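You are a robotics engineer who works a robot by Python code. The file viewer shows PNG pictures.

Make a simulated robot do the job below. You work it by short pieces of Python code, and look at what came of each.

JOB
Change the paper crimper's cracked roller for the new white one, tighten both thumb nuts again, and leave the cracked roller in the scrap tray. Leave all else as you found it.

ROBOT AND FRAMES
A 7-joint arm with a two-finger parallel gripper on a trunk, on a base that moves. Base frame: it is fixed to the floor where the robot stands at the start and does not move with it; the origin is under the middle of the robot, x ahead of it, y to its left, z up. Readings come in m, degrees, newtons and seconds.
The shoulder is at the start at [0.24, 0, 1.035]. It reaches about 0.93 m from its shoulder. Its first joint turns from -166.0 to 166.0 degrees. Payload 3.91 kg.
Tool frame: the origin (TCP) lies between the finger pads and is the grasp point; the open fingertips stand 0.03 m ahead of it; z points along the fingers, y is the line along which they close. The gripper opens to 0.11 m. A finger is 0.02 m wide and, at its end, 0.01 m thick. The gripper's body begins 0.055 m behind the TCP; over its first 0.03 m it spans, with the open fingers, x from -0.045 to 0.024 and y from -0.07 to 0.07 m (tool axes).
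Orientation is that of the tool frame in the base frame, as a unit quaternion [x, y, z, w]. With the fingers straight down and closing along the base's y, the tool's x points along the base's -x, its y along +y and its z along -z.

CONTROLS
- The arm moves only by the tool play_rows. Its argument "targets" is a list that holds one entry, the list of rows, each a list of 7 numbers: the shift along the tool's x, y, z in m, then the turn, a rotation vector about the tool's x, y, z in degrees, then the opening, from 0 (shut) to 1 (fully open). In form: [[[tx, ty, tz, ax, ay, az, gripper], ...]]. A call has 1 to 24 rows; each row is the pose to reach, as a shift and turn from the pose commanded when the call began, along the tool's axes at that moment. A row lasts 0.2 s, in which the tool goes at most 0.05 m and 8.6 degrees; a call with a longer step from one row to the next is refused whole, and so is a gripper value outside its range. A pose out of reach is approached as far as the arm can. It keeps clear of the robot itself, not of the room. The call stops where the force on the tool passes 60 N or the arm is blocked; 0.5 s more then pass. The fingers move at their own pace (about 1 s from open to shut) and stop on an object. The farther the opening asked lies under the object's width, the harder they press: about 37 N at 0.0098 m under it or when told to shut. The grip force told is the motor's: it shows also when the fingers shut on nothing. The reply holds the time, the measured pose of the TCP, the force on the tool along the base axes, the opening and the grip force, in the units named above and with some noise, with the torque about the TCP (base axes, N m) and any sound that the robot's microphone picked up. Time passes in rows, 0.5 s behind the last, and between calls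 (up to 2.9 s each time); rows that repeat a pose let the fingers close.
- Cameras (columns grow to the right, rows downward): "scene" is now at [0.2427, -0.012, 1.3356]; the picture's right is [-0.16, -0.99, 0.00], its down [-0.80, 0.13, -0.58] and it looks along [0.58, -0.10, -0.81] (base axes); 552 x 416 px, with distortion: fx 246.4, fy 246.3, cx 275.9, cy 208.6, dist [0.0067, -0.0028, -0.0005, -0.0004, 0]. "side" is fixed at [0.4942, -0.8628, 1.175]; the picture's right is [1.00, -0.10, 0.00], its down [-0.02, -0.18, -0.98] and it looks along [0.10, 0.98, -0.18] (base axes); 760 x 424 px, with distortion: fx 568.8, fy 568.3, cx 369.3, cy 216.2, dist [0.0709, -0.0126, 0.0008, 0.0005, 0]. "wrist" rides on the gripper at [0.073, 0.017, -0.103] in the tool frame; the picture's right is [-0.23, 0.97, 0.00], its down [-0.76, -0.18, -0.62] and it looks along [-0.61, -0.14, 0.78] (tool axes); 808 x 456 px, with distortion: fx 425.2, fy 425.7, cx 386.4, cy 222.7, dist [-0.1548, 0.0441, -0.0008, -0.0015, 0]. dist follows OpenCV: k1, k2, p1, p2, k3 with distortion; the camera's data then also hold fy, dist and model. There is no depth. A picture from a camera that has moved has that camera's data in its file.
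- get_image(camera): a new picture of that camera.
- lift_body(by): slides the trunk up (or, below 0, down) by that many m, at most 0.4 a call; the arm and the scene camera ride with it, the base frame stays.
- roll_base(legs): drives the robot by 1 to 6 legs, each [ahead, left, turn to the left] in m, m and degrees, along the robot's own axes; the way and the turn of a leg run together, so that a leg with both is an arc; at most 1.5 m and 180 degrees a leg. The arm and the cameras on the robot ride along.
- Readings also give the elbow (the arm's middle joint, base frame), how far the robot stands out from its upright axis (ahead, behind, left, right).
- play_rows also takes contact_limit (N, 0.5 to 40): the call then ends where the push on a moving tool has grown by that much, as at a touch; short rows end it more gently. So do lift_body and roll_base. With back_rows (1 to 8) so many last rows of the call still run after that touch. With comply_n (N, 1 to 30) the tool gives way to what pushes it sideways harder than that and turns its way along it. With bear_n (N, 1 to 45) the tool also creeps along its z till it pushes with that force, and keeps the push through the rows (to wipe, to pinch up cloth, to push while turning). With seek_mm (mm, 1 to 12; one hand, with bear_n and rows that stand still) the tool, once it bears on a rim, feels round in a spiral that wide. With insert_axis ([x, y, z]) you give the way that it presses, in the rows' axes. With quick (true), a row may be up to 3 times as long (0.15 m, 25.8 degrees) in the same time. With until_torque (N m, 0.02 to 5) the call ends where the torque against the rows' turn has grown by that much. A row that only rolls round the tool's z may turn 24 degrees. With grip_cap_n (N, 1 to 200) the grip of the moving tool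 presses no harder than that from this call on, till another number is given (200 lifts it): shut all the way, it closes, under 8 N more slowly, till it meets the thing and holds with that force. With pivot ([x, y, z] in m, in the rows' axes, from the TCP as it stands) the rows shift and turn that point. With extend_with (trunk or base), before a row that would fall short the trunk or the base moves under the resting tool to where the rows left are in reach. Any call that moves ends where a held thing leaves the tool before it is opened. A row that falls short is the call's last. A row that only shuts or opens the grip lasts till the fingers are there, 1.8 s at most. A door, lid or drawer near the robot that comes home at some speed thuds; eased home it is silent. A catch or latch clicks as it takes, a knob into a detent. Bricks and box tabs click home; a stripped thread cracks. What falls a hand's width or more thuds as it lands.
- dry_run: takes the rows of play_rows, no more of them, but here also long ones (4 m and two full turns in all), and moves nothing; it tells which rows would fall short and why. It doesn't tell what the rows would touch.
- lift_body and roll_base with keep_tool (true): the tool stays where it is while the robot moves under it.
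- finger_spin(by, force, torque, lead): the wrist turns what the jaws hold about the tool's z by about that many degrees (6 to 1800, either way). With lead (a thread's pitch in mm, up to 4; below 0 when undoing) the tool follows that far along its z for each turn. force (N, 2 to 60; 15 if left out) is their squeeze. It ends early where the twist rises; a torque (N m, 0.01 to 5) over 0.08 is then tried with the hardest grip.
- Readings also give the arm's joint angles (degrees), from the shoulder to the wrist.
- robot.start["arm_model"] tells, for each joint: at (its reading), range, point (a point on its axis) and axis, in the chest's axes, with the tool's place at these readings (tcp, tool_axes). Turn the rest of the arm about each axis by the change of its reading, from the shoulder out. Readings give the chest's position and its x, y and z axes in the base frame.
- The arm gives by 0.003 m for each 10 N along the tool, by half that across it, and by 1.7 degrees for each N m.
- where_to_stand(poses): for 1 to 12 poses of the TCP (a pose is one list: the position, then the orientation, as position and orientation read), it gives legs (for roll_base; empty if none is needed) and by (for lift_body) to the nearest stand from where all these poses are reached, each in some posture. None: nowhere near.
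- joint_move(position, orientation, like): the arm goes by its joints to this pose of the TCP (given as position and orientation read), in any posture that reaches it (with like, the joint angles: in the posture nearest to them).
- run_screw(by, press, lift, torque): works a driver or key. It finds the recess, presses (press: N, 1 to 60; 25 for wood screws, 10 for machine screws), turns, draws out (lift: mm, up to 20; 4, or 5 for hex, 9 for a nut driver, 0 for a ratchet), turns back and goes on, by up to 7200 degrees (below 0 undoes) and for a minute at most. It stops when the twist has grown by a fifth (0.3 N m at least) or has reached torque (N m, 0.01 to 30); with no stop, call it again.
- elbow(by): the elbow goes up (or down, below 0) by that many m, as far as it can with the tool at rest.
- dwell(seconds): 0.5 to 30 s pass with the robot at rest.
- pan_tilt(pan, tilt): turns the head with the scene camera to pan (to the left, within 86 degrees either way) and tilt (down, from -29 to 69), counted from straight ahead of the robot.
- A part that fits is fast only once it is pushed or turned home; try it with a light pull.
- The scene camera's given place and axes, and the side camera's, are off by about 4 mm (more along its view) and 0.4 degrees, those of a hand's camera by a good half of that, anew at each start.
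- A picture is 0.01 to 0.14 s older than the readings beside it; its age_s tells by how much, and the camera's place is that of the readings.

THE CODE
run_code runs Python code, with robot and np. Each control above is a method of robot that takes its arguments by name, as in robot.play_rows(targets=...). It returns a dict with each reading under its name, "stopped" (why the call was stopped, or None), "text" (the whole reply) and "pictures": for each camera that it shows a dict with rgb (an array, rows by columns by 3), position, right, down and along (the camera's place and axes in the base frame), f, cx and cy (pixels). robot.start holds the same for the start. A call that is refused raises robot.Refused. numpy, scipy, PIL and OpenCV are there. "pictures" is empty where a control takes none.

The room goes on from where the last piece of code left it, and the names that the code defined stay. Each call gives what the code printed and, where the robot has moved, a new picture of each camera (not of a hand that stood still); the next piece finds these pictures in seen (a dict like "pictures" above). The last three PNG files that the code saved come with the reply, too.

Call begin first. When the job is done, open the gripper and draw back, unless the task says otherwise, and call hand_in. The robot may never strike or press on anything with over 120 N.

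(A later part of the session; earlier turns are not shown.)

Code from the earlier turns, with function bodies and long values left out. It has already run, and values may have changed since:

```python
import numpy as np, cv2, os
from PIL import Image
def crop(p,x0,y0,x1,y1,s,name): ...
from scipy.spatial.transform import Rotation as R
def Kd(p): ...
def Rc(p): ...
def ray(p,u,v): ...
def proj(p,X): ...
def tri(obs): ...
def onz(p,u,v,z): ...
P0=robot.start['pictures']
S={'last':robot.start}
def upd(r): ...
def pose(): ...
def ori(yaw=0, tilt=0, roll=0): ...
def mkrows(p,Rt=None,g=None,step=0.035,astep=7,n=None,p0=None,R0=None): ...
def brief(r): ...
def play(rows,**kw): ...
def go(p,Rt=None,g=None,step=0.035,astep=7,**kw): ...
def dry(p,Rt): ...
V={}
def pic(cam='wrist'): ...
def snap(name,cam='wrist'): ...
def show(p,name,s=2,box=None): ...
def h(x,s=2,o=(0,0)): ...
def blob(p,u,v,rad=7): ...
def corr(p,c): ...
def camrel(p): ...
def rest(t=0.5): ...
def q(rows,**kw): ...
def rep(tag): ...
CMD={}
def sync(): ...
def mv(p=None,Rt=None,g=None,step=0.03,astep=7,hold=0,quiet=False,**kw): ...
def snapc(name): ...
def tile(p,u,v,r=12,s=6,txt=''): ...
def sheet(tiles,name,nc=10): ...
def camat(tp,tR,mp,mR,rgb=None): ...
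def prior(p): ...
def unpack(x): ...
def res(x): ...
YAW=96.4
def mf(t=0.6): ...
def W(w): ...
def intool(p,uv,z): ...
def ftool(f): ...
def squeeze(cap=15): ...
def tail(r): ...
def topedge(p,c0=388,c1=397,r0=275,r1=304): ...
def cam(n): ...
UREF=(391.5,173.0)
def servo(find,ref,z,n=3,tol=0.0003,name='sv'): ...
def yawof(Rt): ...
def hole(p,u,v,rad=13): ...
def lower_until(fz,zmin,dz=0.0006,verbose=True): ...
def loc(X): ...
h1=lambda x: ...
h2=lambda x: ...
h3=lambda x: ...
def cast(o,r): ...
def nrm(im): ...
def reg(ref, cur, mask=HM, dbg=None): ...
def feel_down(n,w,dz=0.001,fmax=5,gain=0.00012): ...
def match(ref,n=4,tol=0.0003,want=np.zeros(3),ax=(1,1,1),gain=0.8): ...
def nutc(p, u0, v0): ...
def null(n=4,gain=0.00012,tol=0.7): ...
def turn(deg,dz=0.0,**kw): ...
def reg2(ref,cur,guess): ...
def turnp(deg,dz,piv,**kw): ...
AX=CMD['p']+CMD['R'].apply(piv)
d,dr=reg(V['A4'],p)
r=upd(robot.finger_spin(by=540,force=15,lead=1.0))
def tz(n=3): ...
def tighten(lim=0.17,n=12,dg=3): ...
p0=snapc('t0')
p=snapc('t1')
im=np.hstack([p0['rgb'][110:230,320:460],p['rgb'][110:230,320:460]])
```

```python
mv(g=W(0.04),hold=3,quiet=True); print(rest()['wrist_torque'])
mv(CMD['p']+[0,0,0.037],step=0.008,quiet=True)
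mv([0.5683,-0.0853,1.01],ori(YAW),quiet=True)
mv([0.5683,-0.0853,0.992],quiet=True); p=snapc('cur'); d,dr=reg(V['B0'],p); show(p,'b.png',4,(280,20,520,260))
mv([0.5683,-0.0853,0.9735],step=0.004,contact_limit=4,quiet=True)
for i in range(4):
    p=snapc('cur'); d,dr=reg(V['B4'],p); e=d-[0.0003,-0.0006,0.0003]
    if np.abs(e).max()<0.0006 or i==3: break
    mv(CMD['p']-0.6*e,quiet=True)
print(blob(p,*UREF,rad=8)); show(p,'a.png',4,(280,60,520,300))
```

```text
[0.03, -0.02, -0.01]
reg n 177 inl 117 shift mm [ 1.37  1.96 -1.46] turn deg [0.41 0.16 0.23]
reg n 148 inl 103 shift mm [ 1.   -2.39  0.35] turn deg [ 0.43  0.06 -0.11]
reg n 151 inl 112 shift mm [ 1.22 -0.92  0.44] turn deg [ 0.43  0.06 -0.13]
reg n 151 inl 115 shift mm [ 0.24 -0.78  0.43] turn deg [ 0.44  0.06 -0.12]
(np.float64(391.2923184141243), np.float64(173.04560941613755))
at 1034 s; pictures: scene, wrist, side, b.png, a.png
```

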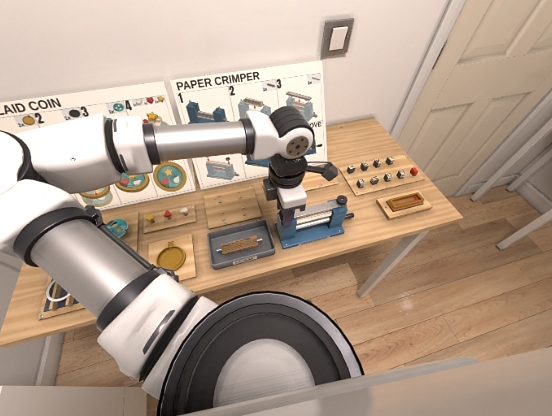

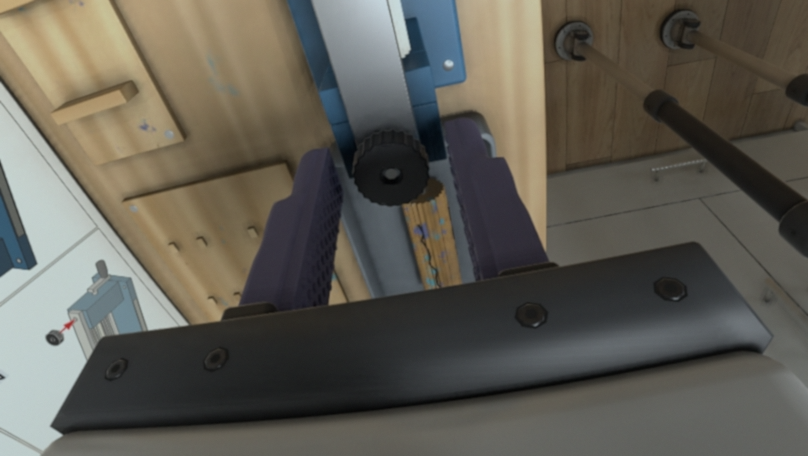

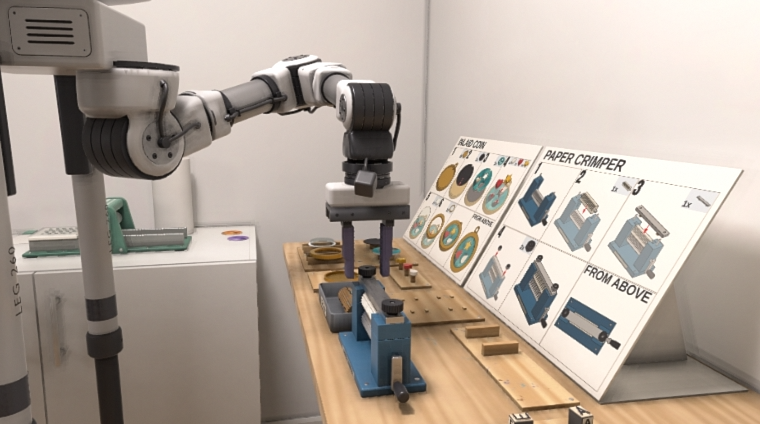

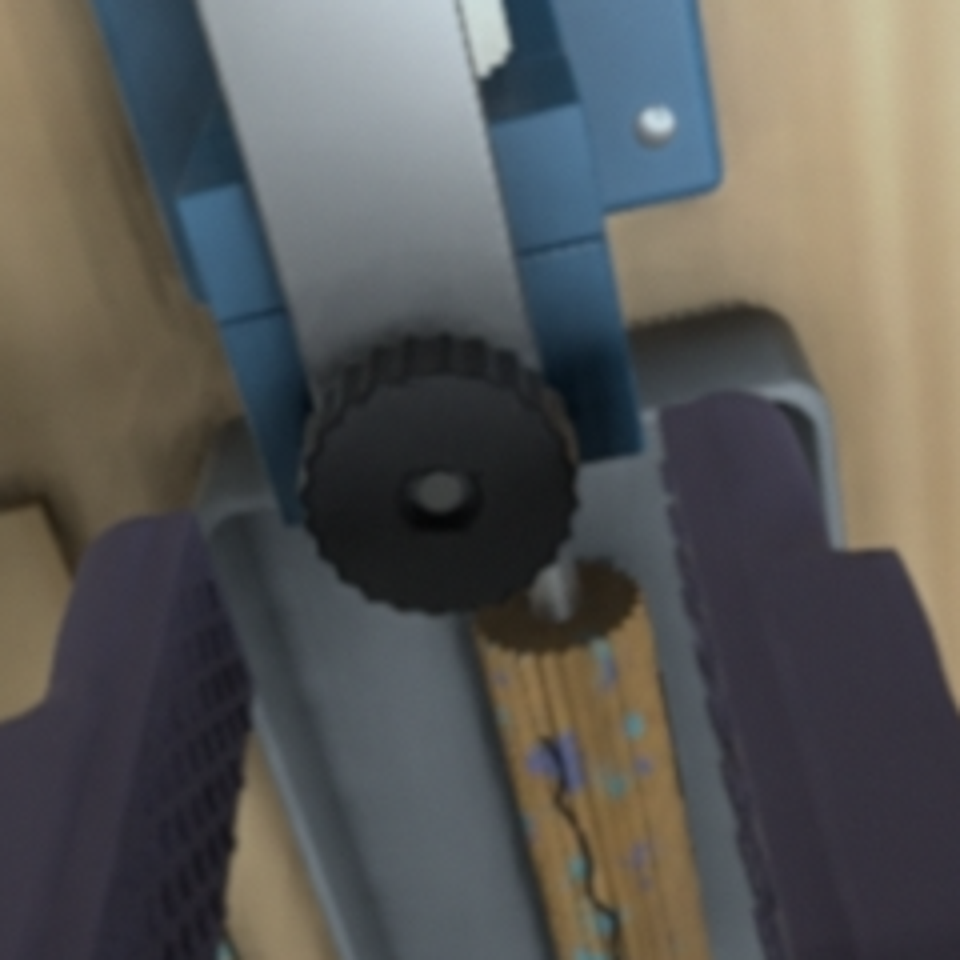

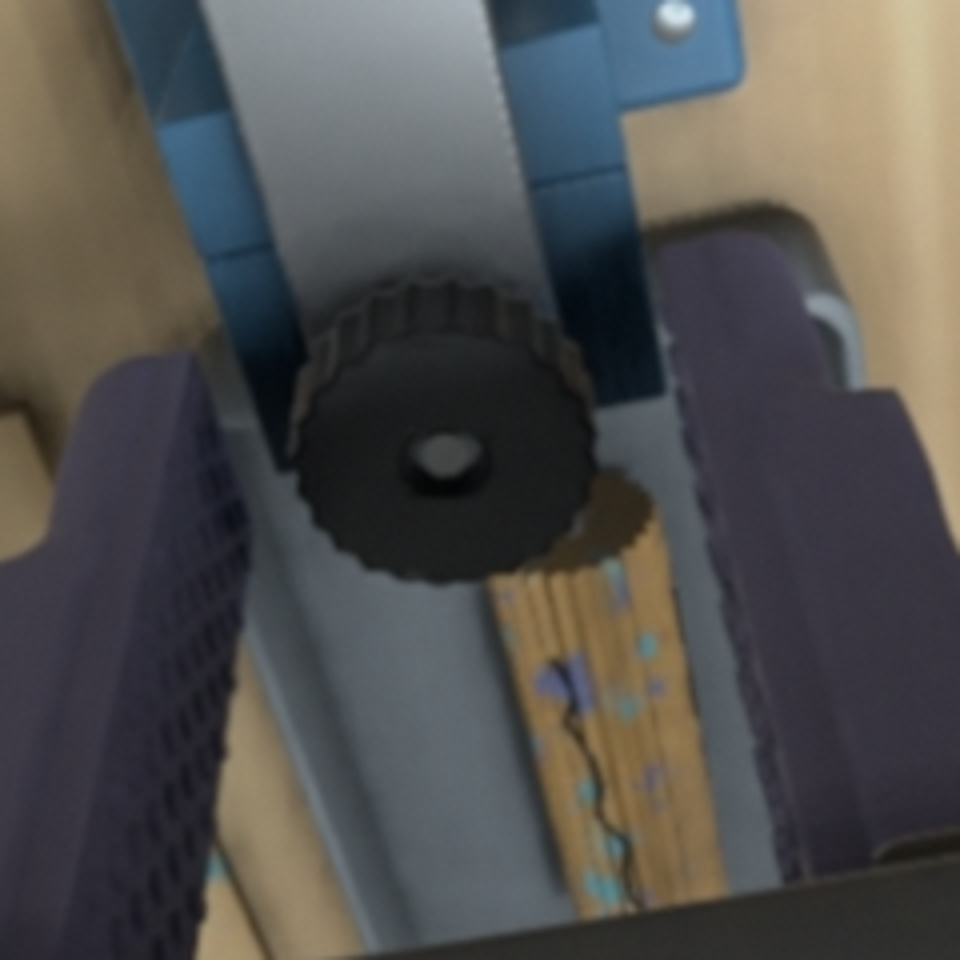

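```python
tot=0; done=False
for stroke in range(3):
    mv(Rt=ori(YAW+70),quiet=True)
    squeeze(25); null(n=2)
    for k in range(14):
        r=mv(CMD['p']-[0,0,10/360*0.001],CMD['R']*R.from_euler('z',10,degrees=True),astep=2.6,quiet=True,until_torque=0.15)
        tot+=10; t=r['wrist_torque'][2]; print(tot,t,r['force'],end=' | ')
        if r['stopped'] or t>0.085: done=True; break
    print()
    if done: break
    mv(g=W(0.036),hold=2,quiet=True); mv(Rt=ori(YAW),quiet=True)
print(done,yawof(CMD['R']),tz())
```

```text
width 0.0245 grip 21.4 F tool [0.53 3.77 0.56] F base [-0.37 -3.79 -0.56] T [0.09, -0.03, -0.01] [0.5671, -0.0856, 0.9733]
  f [-0.87 -3.48 -0.32] [0.05, -0.1, 0.04] [0.5671, -0.0856, 0.9732]
  f [-0.57 -3.16  2.45] [0.06, -0.02, 0.01] [0.5671, -0.0856, 0.9732]
10 0.0 [-0.4, 0.0, -0.7] | 20 -0.01 [0.3, -0.2, 3.1] | 30 0.04 [0.2, 3.9, 0.1] | 40 0.03 [1.8, 2.5, 0.0] | 50 0.04 [0.0, 3.4, 0.0] | 60 0.02 [2.8, 3.0, -0.5] | 70 0.03 [2.8, 1.8, -0.7] | 80 0.01 [2.5, 0.5, -1.1] | 90 0.03 [4.1, 2.6, 2.3] | 100 0.06 [3.2, 2.9, 1.4] | 110 0.02 [2.3, 0.0, 0.3] | 120 0.04 [3.4, -0.2, 0.1] | 130 0.03 [3.5, 3.0, 0.7] | 140 0.01 [4.0, -0.9, -0.1] | 
width 0.0243 grip 21.9 F tool [-0.3  -0.32 -0.15] F base [-0.22  0.38  0.15] T [-0.01, -0.01, 0.0] [0.5666, -0.0858, 0.972]
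  f [0.16 0.13 0.33] [-0.01, -0.01, 0.04] [0.5666, -0.0858, 0.972]
150 0.0 [0.2, 0.2, 0.0] | 160 0.03 [0.4, 2.2, -0.3] | 170 0.07 [0.2, 3.0, 0.3] | 180 0.03 [0.3, 4.8, 0.6] | 190 0.06 [-1.6, 4.5, 0.0] | 200 0.01 [-3.0, 4.6, 0.4] | 210 0.05 [-0.1, 3.0, 0.3] | 220 0.05 [0.1, 3.1, -0.3] | 230 0.04 [1.8, 3.2, -3.3] | 240 0.07 [1.1, 4.1, -0.3] | 250 0.14 [2.1, -0.4, -0.2] | 
True 56.4 0.07
at 1079 s; pictures: scene, wrist, side
```

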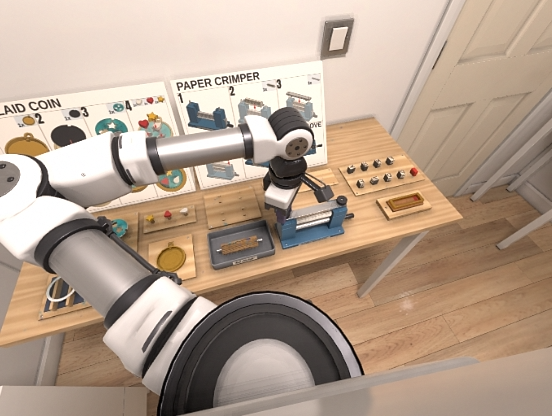

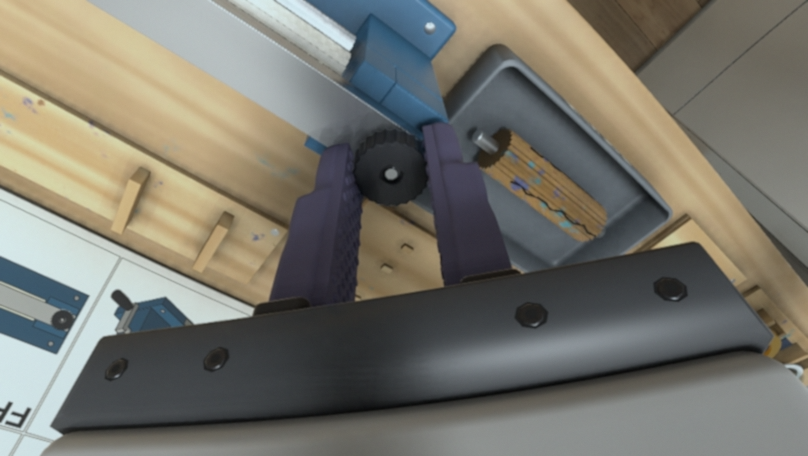

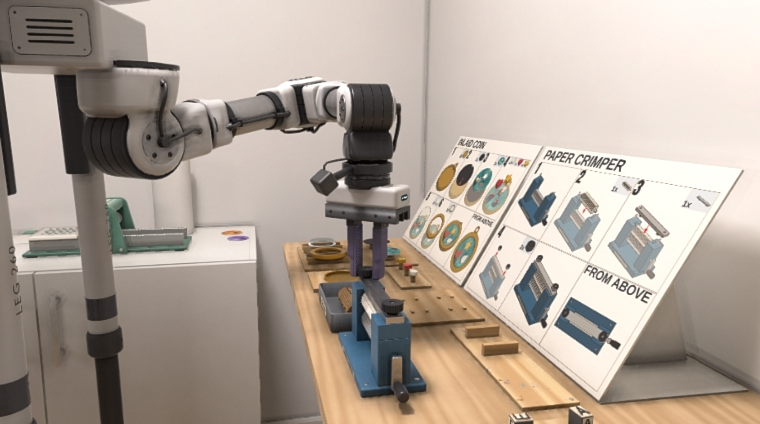

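```python
mv(g=0.0,hold=2,quiet=True,grip_cap_n=200)
p0=snapc('t0')
tighten(lim=0.21,n=24,dg=1.5)
p=snapc('t1'); im=np.hstack([p0['rgb'][110:230,320:460],p['rgb'][110:230,320:460]]); Image.fromarray(np.clip(im*1.8,0,255).astype(np.uint8)).resize((1400,600),Image.BICUBIC).save('a.png')
```

```text
0 55.0 0.13 0.04 [5.5, 1.7, 0.6] 0.0244 []
1 53.6 0.11 0.08 [4.1, 1.8, 0.5] 0.0242 []
2 51.8 0.14 0.075 [2.9, 2.6, -0.1] 0.0242 []
3 50.6 0.12 0.075 [3.6, 0.2, -0.3] 0.0242 []
4 48.9 0.12 0.09 [3.8, 2.0, -0.3] 0.0242 []
5 47.4 0.12 0.06 [3.9, 1.6, 0.1] 0.0242 []
6 45.9 0.16 0.075 [3.6, 1.4, 0.3] 0.0242 []
7 44.7 0.14 0.075 [3.6, 1.1, 0.4] 0.0242 []
8 43.2 0.16 0.08 [2.9, 0.9, -0.1] 0.0242 []
9 41.3 0.17 0.045 [4.4, 0.7, -0.3] 0.0242 []
10 40.0 0.14 0.045 [2.8, 1.5, -0.6] 0.0242 []
11 38.6 0.13 0.065 [3.5, 0.9, 1.2] 0.0242 []
12 36.7 0.16 0.055 [3.0, -1.2, 0.2] 0.0242 []
13 35.5 0.18 0.07 [3.3, -0.8, 0.2] 0.0242 []
14 34.0 0.19 0.06 [6.8, 0.8, 0.5] 0.0242 []
15 32.6 0.14 0.05 [6.1, -0.8, 0.9] 0.0242 []
16 30.9 0.15 0.06 [5.3, -0.9, 0.1] 0.0242 []
17 29.4 0.2 0.06 [5.6, -1.3, -0.3] 0.0242 []
18 28.1 0.18 0.105 [3.3, -1.5, -0.1] 0.0242 []
19 26.7 0.15 0.06 [3.1, -0.2, 0.5] 0.0242 []
20 25.0 0.19 0.08 [3.0, -0.4, 0.7] 0.0242 []
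21 23.4 0.22 0.06 [1.6, -0.2, 0.1] 0.0242 []
22 22.1 0.19 0.09 [3.3, -2.0, -0.5] 0.0242 []
23 20.4 0.19 0.09 [2.6, -0.2, -0.7] 0.0242 []
at 1115 s; pictures: scene, wrist, side, a.png
```

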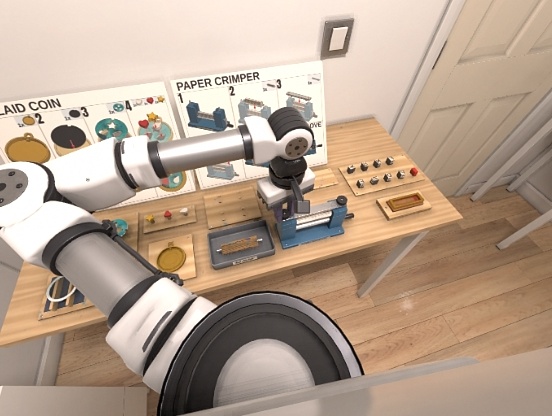

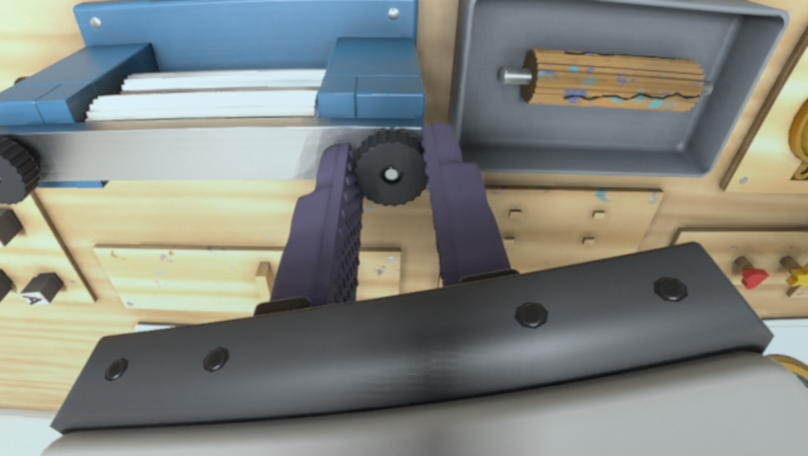

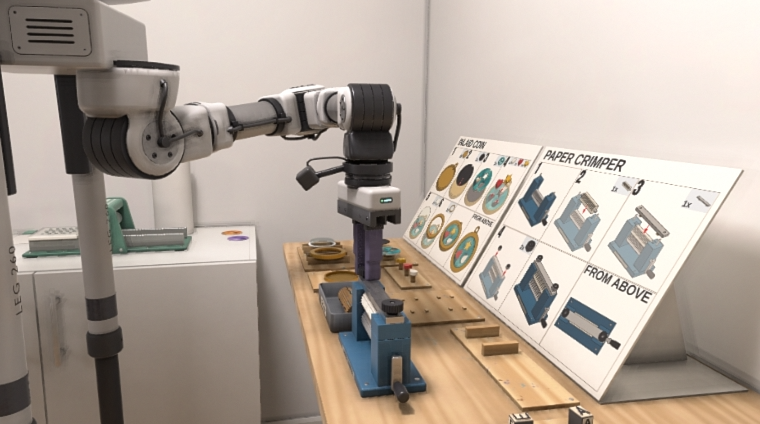

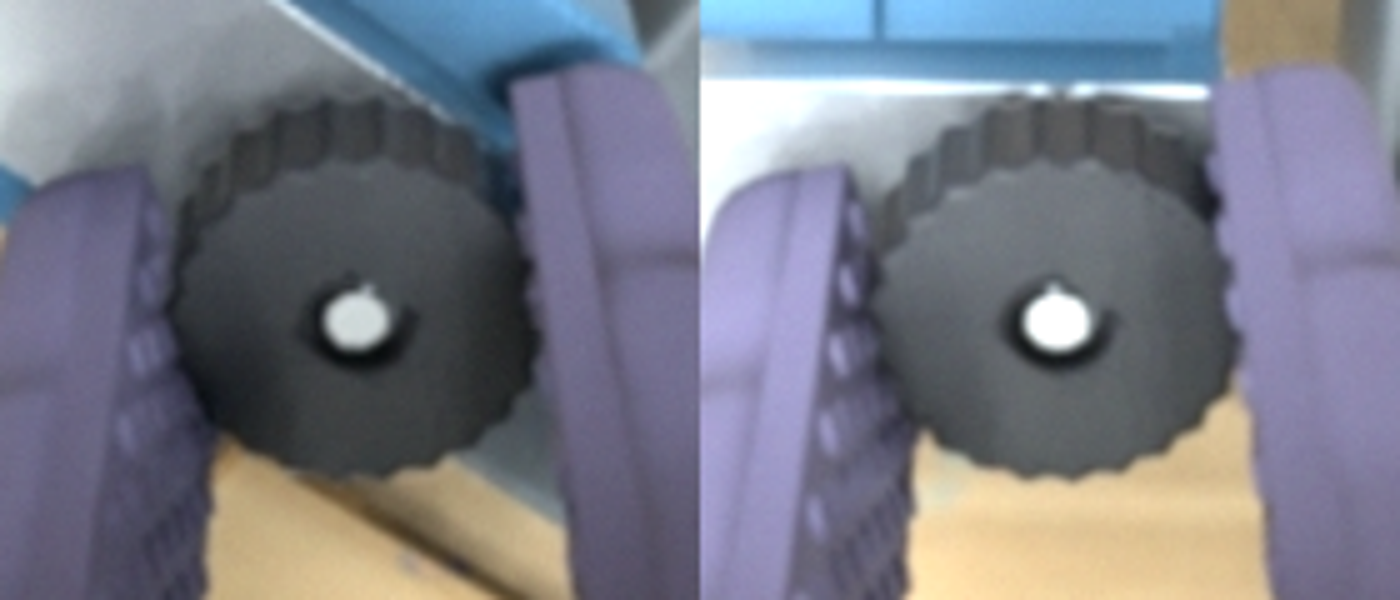

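```python
mv(g=W(0.036),hold=2,quiet=True); mv(Rt=ori(YAW+20),quiet=True)
squeeze(200); null(n=3)
p0=snapc('t0')
for k in range(20):
    r=mv(Rt=CMD['R']*R.from_euler('z',2.5,degrees=True),quiet=True); t=r['wrist_torque'][2]
    print(k,round(yawof(pose()[1]),1),t,r['force'],r['gripper_width'],[l for l in r['text'].split('\n') if not l.startswith(('clock','position','orientation','force:','wrist_torque','gripper_width','grasp_force','joint','elbow','trunk travel','robot x','stands out','chest ','head pan'))])
    if t>0.30: break
p=snapc('t1'); im=np.hstack([p0['rgb'][110:230,320:460],p['rgb'][110:230,320:460]]); Image.fromarray(np.clip(im*1.8,0,255).astype(np.uint8)).resize((1400,600),Image.BICUBIC).save('a.png')
```

```text
width 0.0247 grip 37.5 F tool [ 0.51 -2.69 -0.37] F base [2.64 0.74 0.37] T [0.01, -0.06, -0.01] [0.5675, -0.0856, 0.9721]
  f [2.69 1.05 0.25] [0.04, -0.04, 0.04] [0.5675, -0.0856, 0.9721]
  f [-0.11  0.34 -0.15] [0.01, -0.06, 0.06] [0.5675, -0.0856, 0.9721]
0 114.3 0.22 [2.7, -1.2, -0.6] 0.0247 []
1 111.5 0.18 [-0.8, -0.5, -0.1] 0.0247 []
2 109.3 0.17 [-0.5, 0.4, 0.8] 0.0247 []
3 106.5 0.22 [-0.4, 0.0, -1.2] 0.0247 []
4 104.1 0.21 [-1.1, -0.1, -2.4] 0.0247 []
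5 102.0 0.22 [-1.8, -0.8, -3.9] 0.0247 []
6 99.2 0.2 [-0.6, 0.4, -3.8] 0.0247 []
7 97.0 0.14 [-1.0, -0.9, -3.5] 0.0247 []
8 94.4 0.22 [2.6, 2.5, -2.8] 0.0247 []
9 91.6 0.23 [-0.4, 0.1, -3.5] 0.0247 []
10 89.4 0.21 [-0.8, 3.5, -3.1] 0.0247 []
11 86.9 0.26 [-1.0, 2.8, -3.6] 0.0247 []
12 84.1 0.28 [2.3, 1.9, -3.7] 0.0247 []
13 81.8 0.29 [0.8, 2.0, -2.7] 0.0247 []
14 79.4 0.26 [2.8, 0.4, -2.0] 0.0247 []
15 76.6 0.24 [2.7, -1.5, -1.8] 0.0247 []
16 74.6 0.27 [2.8, -0.5, -3.0] 0.0247 []
17 71.9 0.23 [2.4, -0.9, -2.9] 0.0247 []
18 69.2 0.31 [-0.5, 0.5, -3.5] 0.0247 []
at 1135 s; pictures: scene, wrist, side, a.png
```

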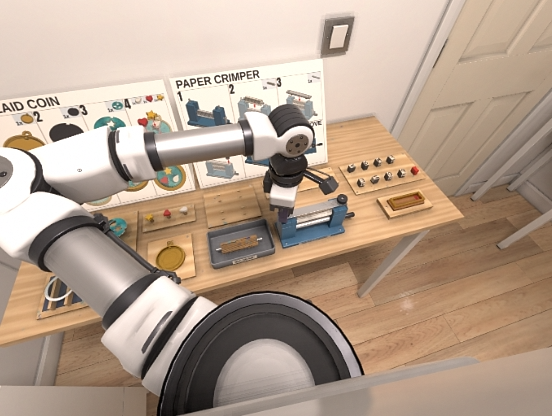

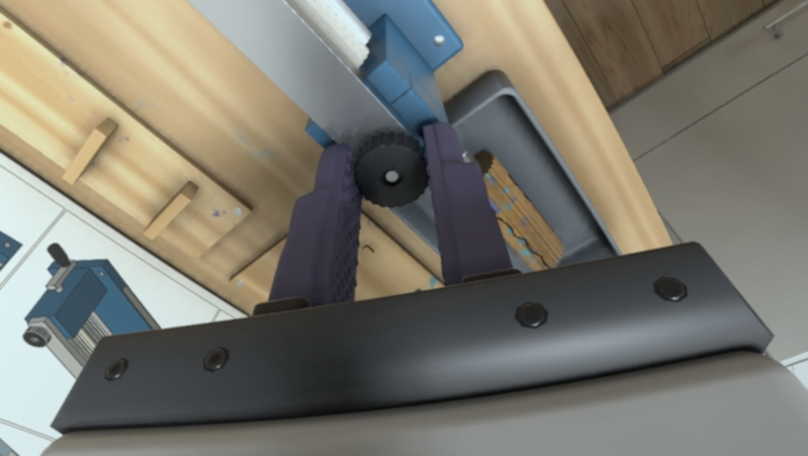

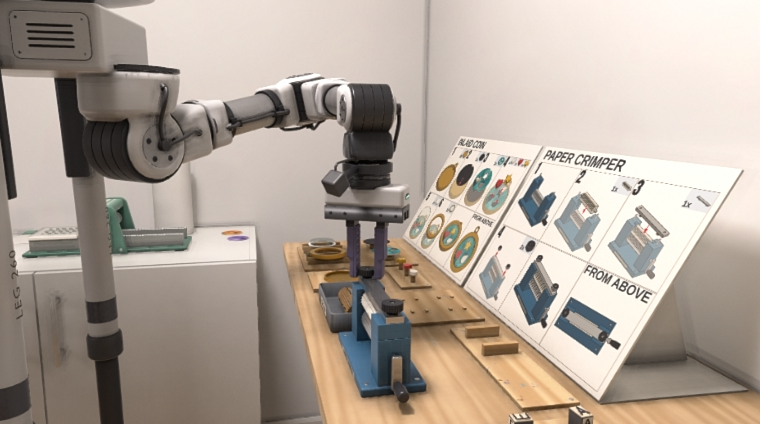

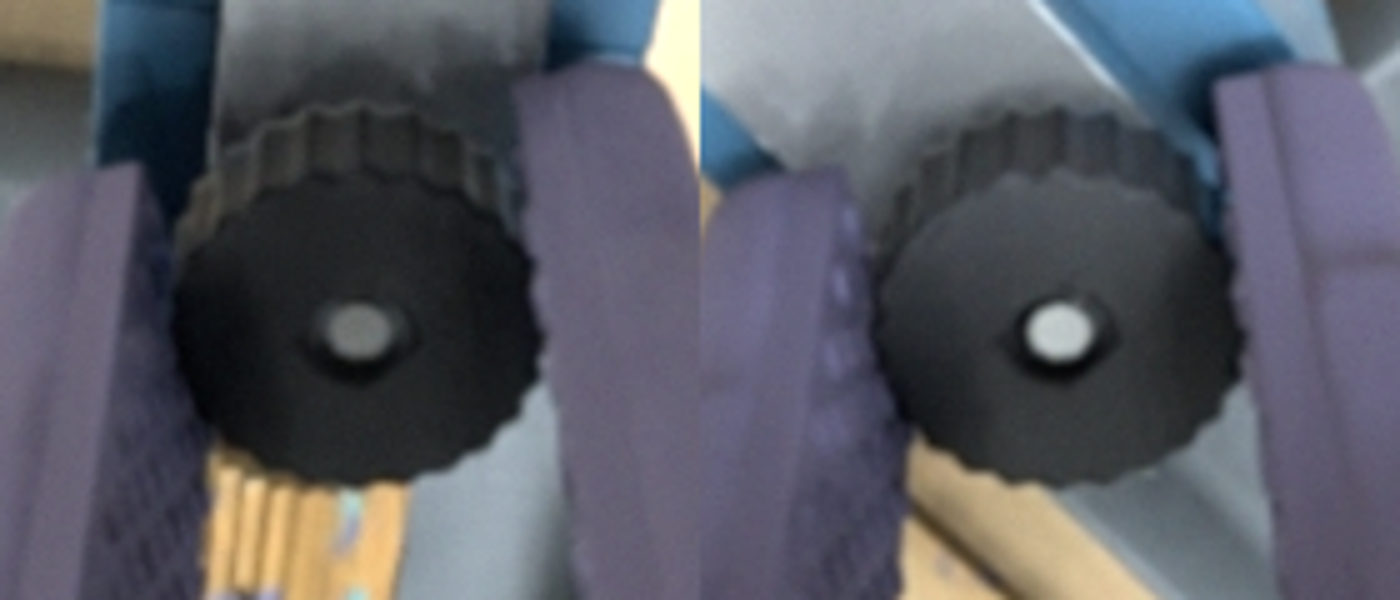

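```python
mv(g=W(0.045),hold=3,quiet=True)
mv(CMD['p']+[0,0,0.045],step=0.008,quiet=True)
mv([0.5325,-0.1489,1.0387],ori(0),g=1.0,quiet=True); p=snapc('fin')
im=np.vstack([V['b']['rgb'][0:260,180:808],p['rgb'][0:260,180:808]]); Image.fromarray(im).resize((1570,1300),Image.BICUBIC).save('a.png')
s3=snap('s','side')
im=np.hstack([V['side']['rgb'][255:405,315:440],s3['rgb'][255:405,315:440]]); Image.fromarray(im).resize((1750,1050),Image.BICUBIC).save('c.png')
print([topedge(V[n],393,397,290) for n in('side','s')])
```

```text
[np.float64(298.873388042204), np.float64(298.86784741144413)]
at 1141 s; pictures: scene, wrist, side, a.png, c.png
```

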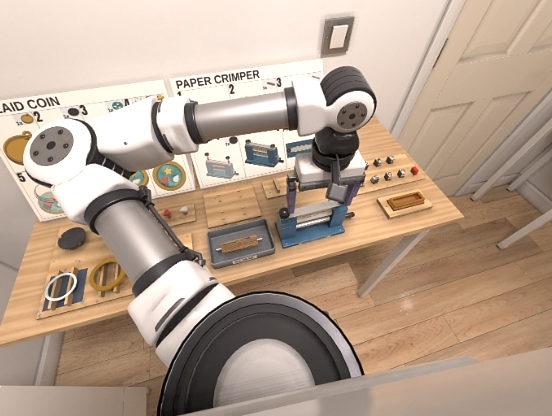

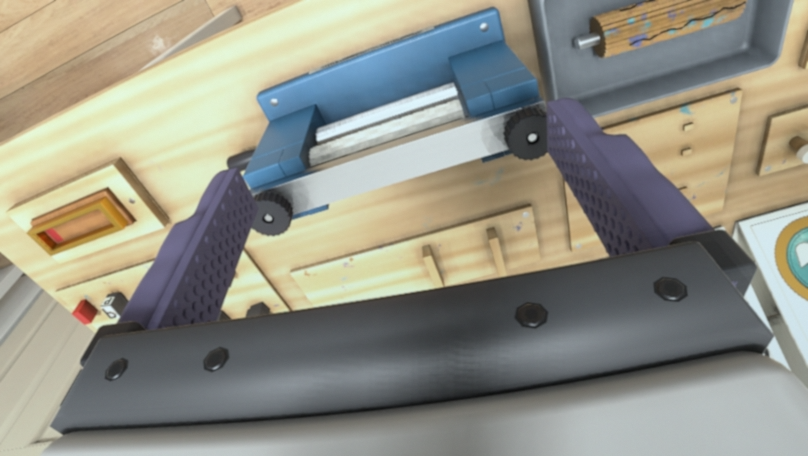

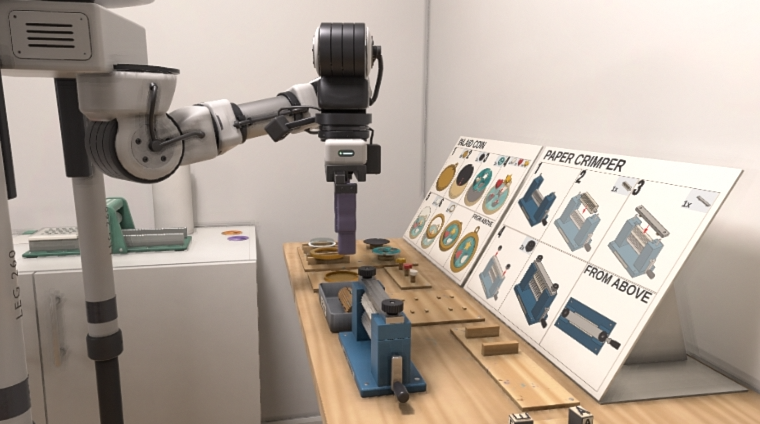

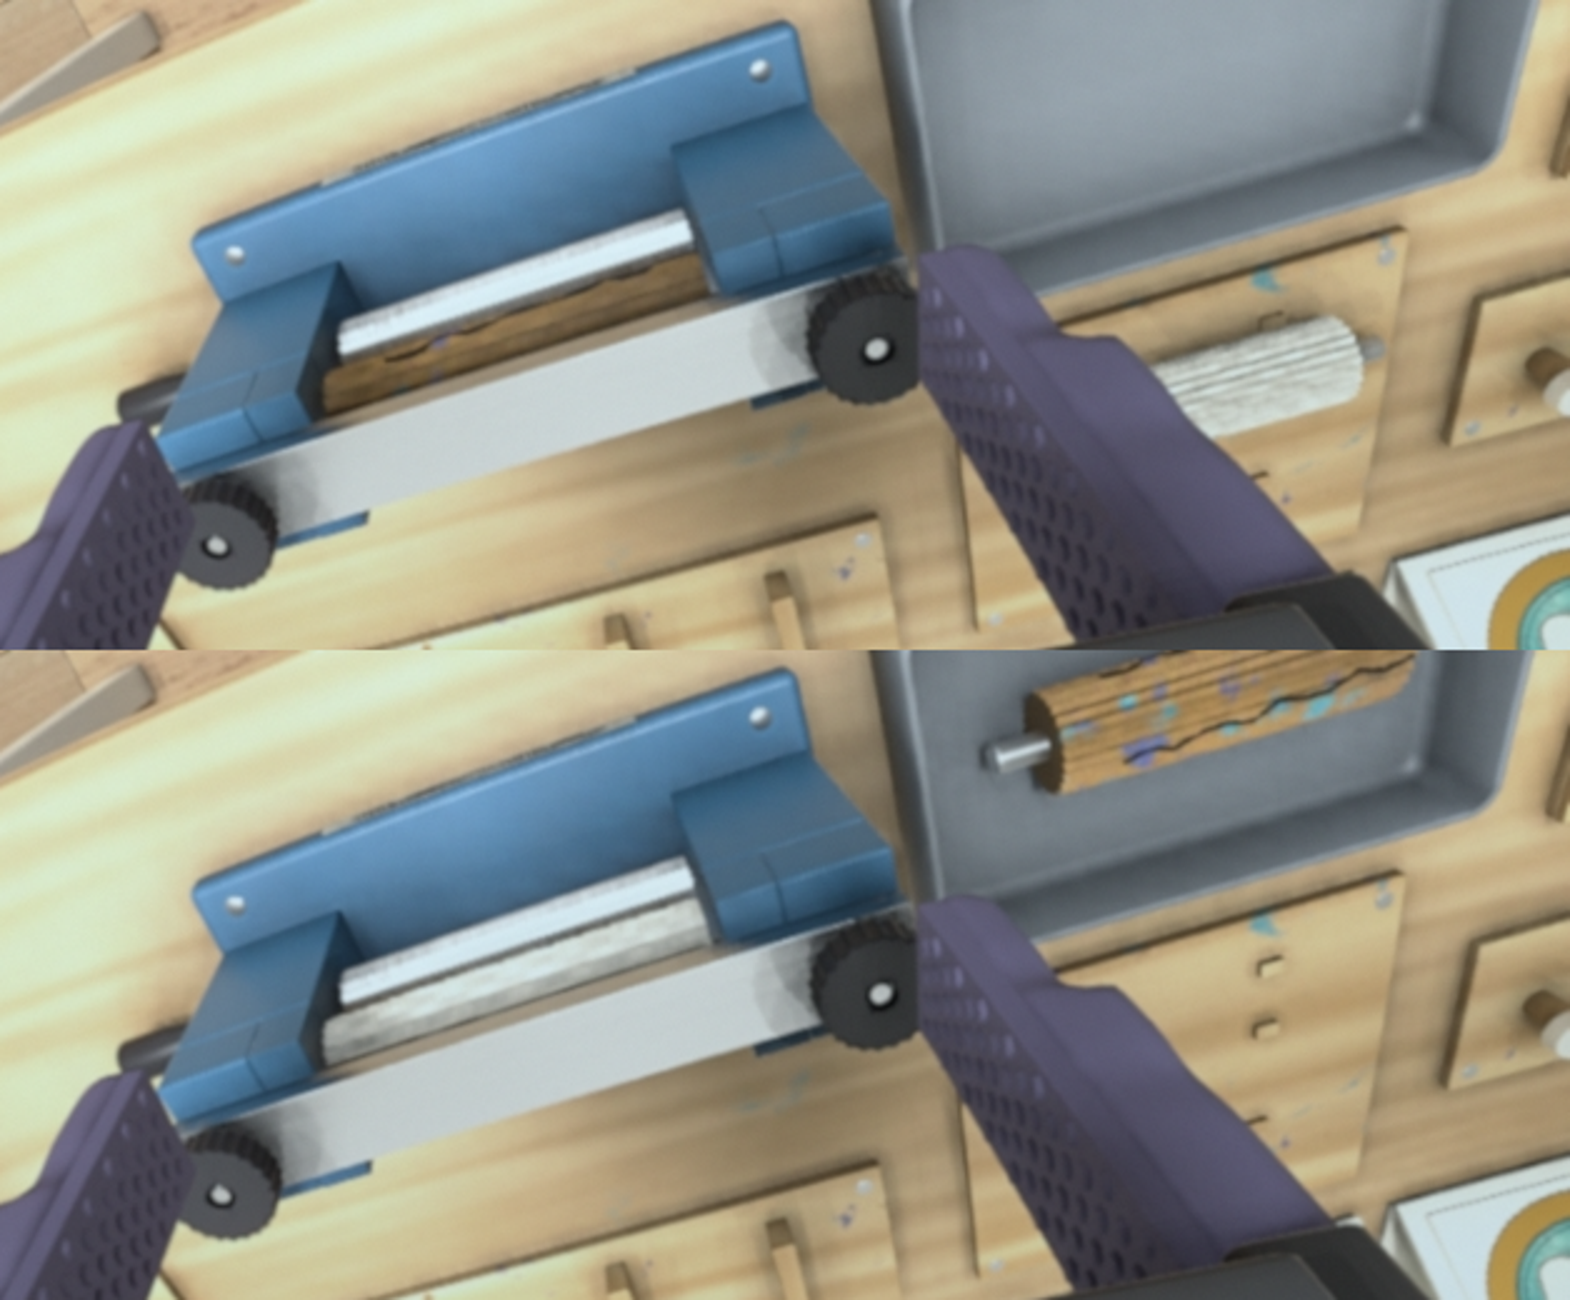

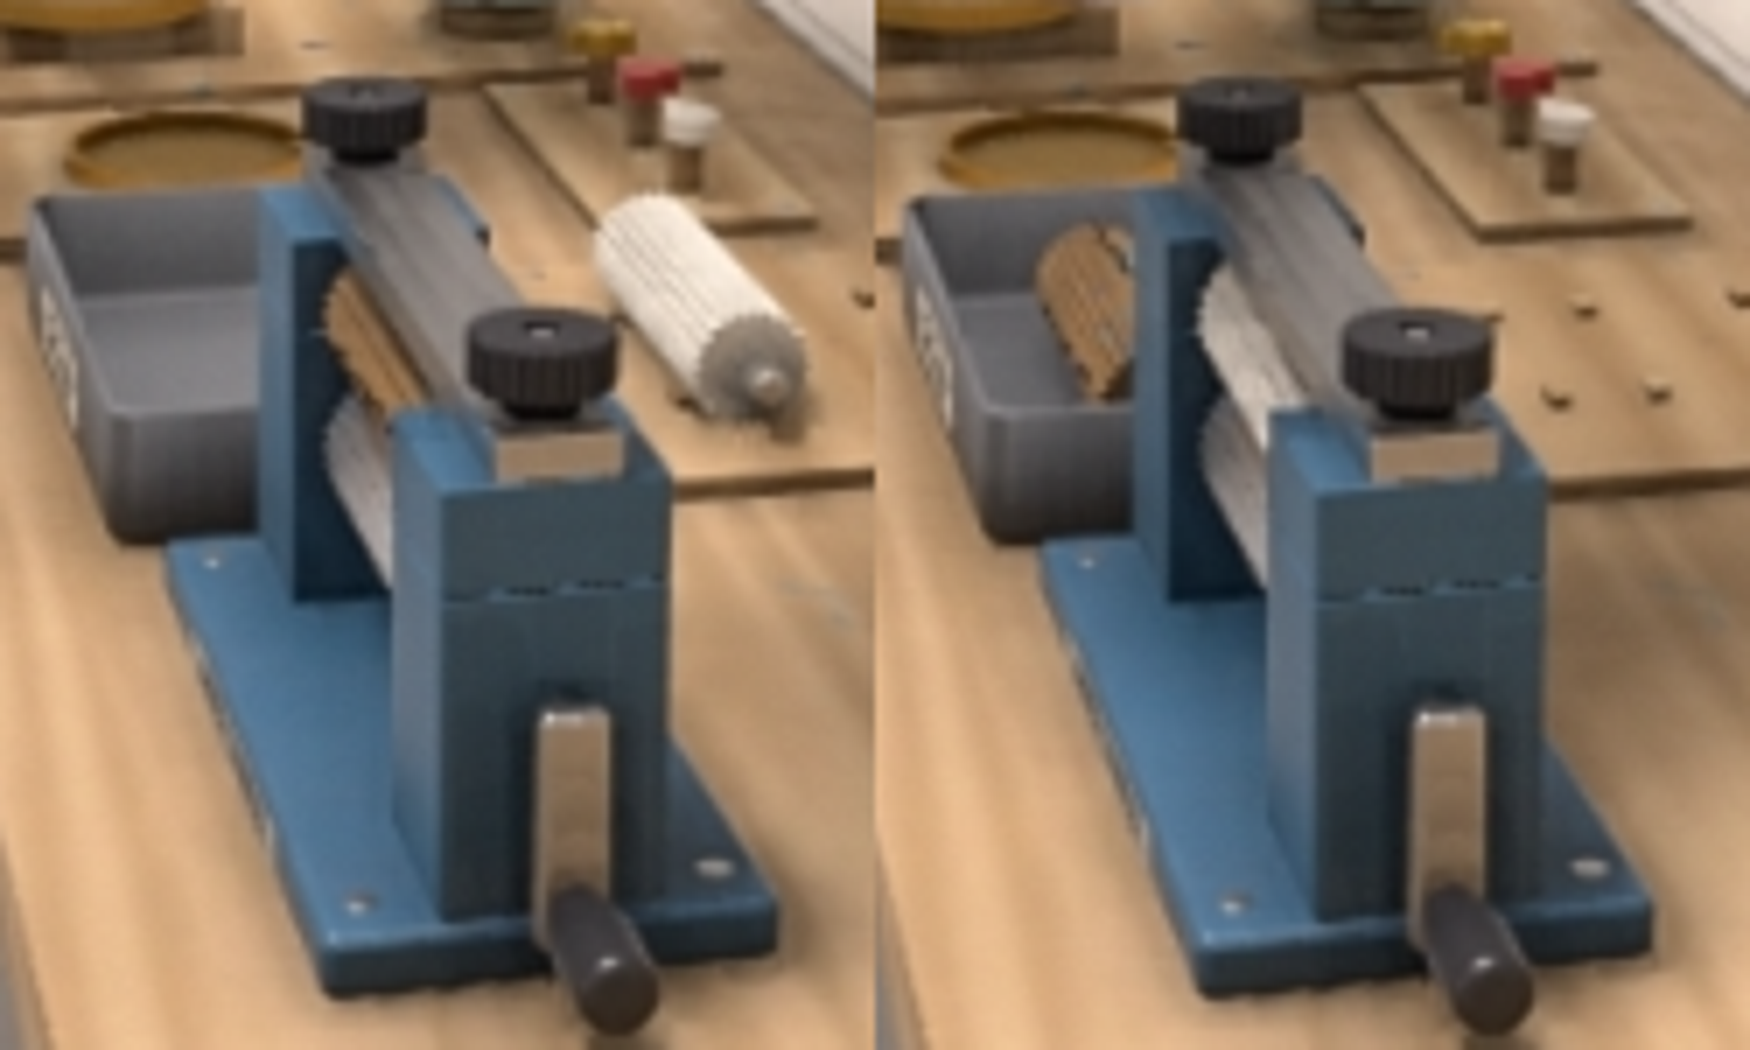

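```python
mv([0.53,-0.20,1.12],quiet=True); mv([0.45,-0.28,1.17])
rest(2); s3=snap('s','side'); c=snap('c','scene')
a=P0['side']['rgb'][215:424,270:760]; b=s3['rgb'][215:424,270:760]
df=np.clip(np.abs(cv2.GaussianBlur(a,(0,0),0.8).astype(int)-cv2.GaussianBlur(b,(0,0),0.8).astype(int))*3,0,255).astype(np.uint8)
Image.fromarray(np.vstack([a,b,df])).resize((980,1254),Image.BICUBIC).save('a.png')
show(c,'b.png',3,(0,130,480,330))
```

```text
1144.1 | [0.4509, -0.2814, 1.1726] | [0.001, 1.0, 0.003, 0.001] | [-0.7, 0.4, 0.0] | [-0.01, 0.02, -0.01] | 0.1101 | 0.0 | [-15.3, 115.6, 62.1, 117.4, 54.0, 100.5, 68.2] | stopped: None
   > joints allow a turn about the tool's z of: [110.0, -240.0]
   reading-cmd mm [ 0.9 -1.4  2.6] deg [ 0.34 -0.11 -0.11]
at 1146 s; pictures: scene, wrist, side, a.png, b.png
```

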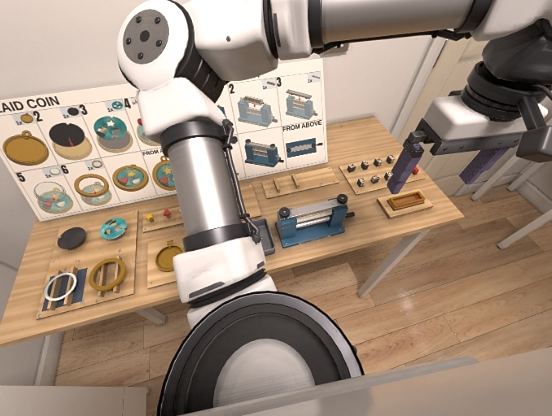

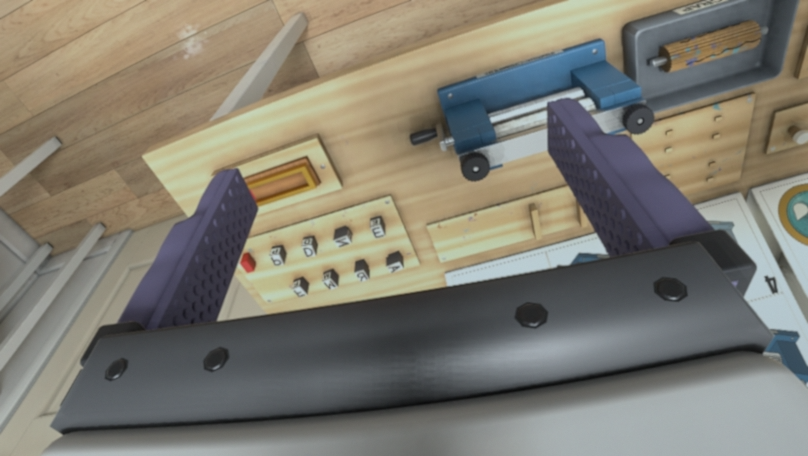

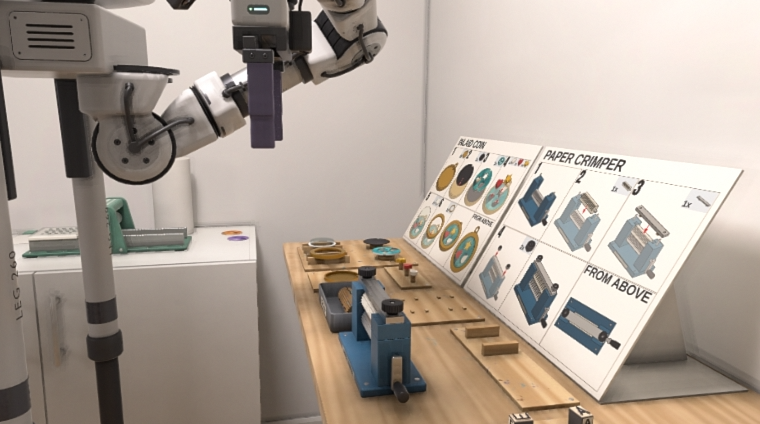

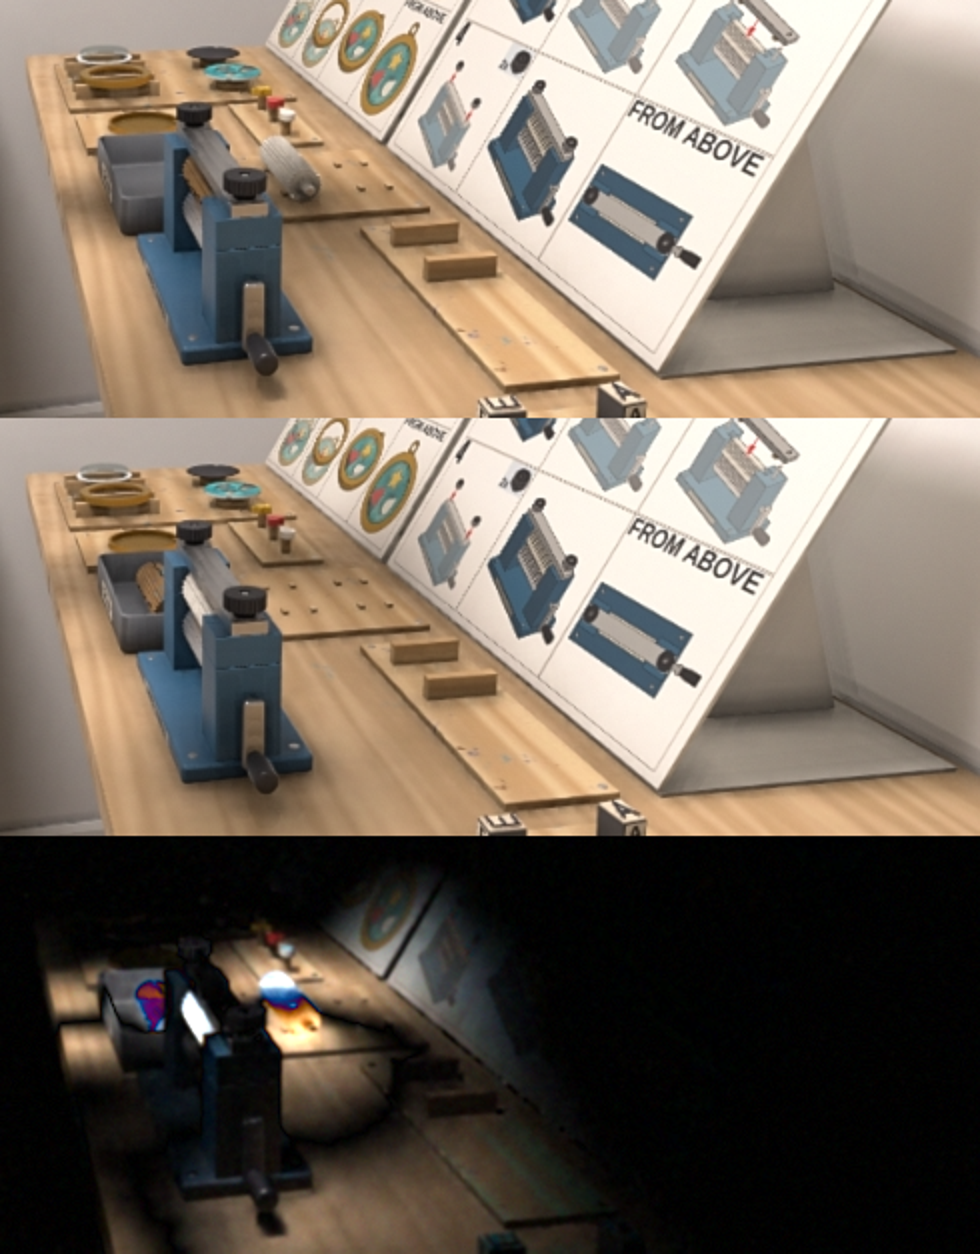

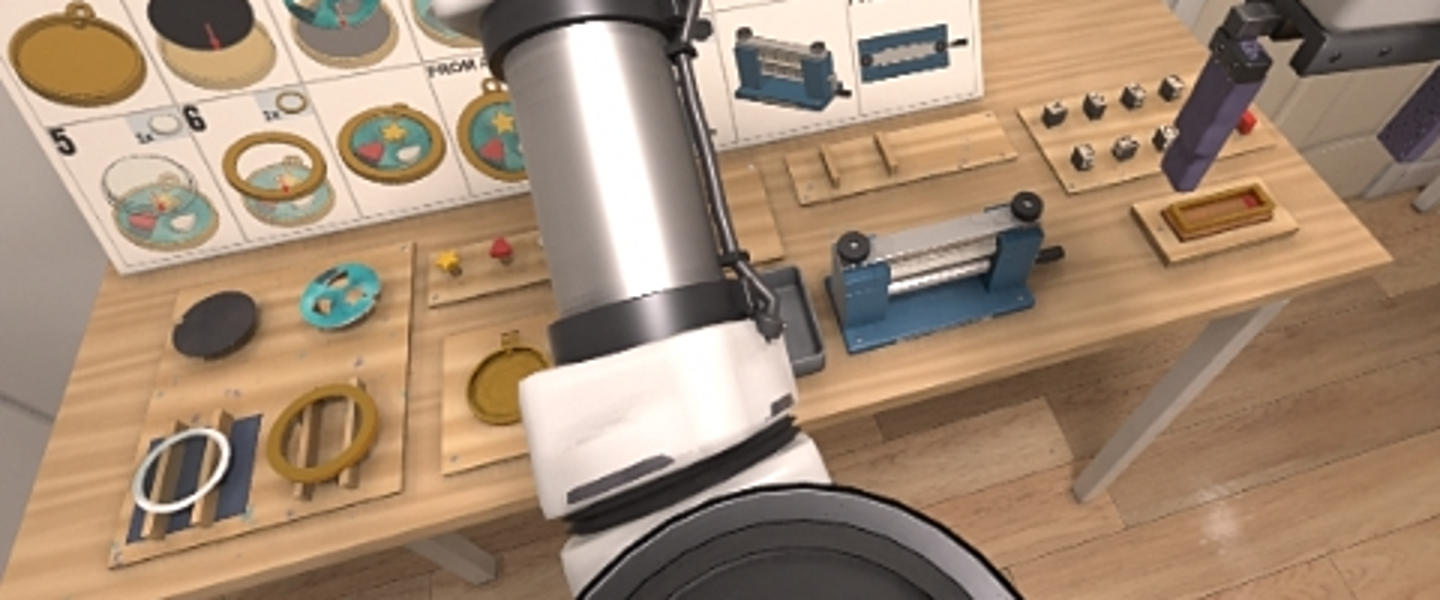

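Request:
hand_in()

```text
Handed in.
```

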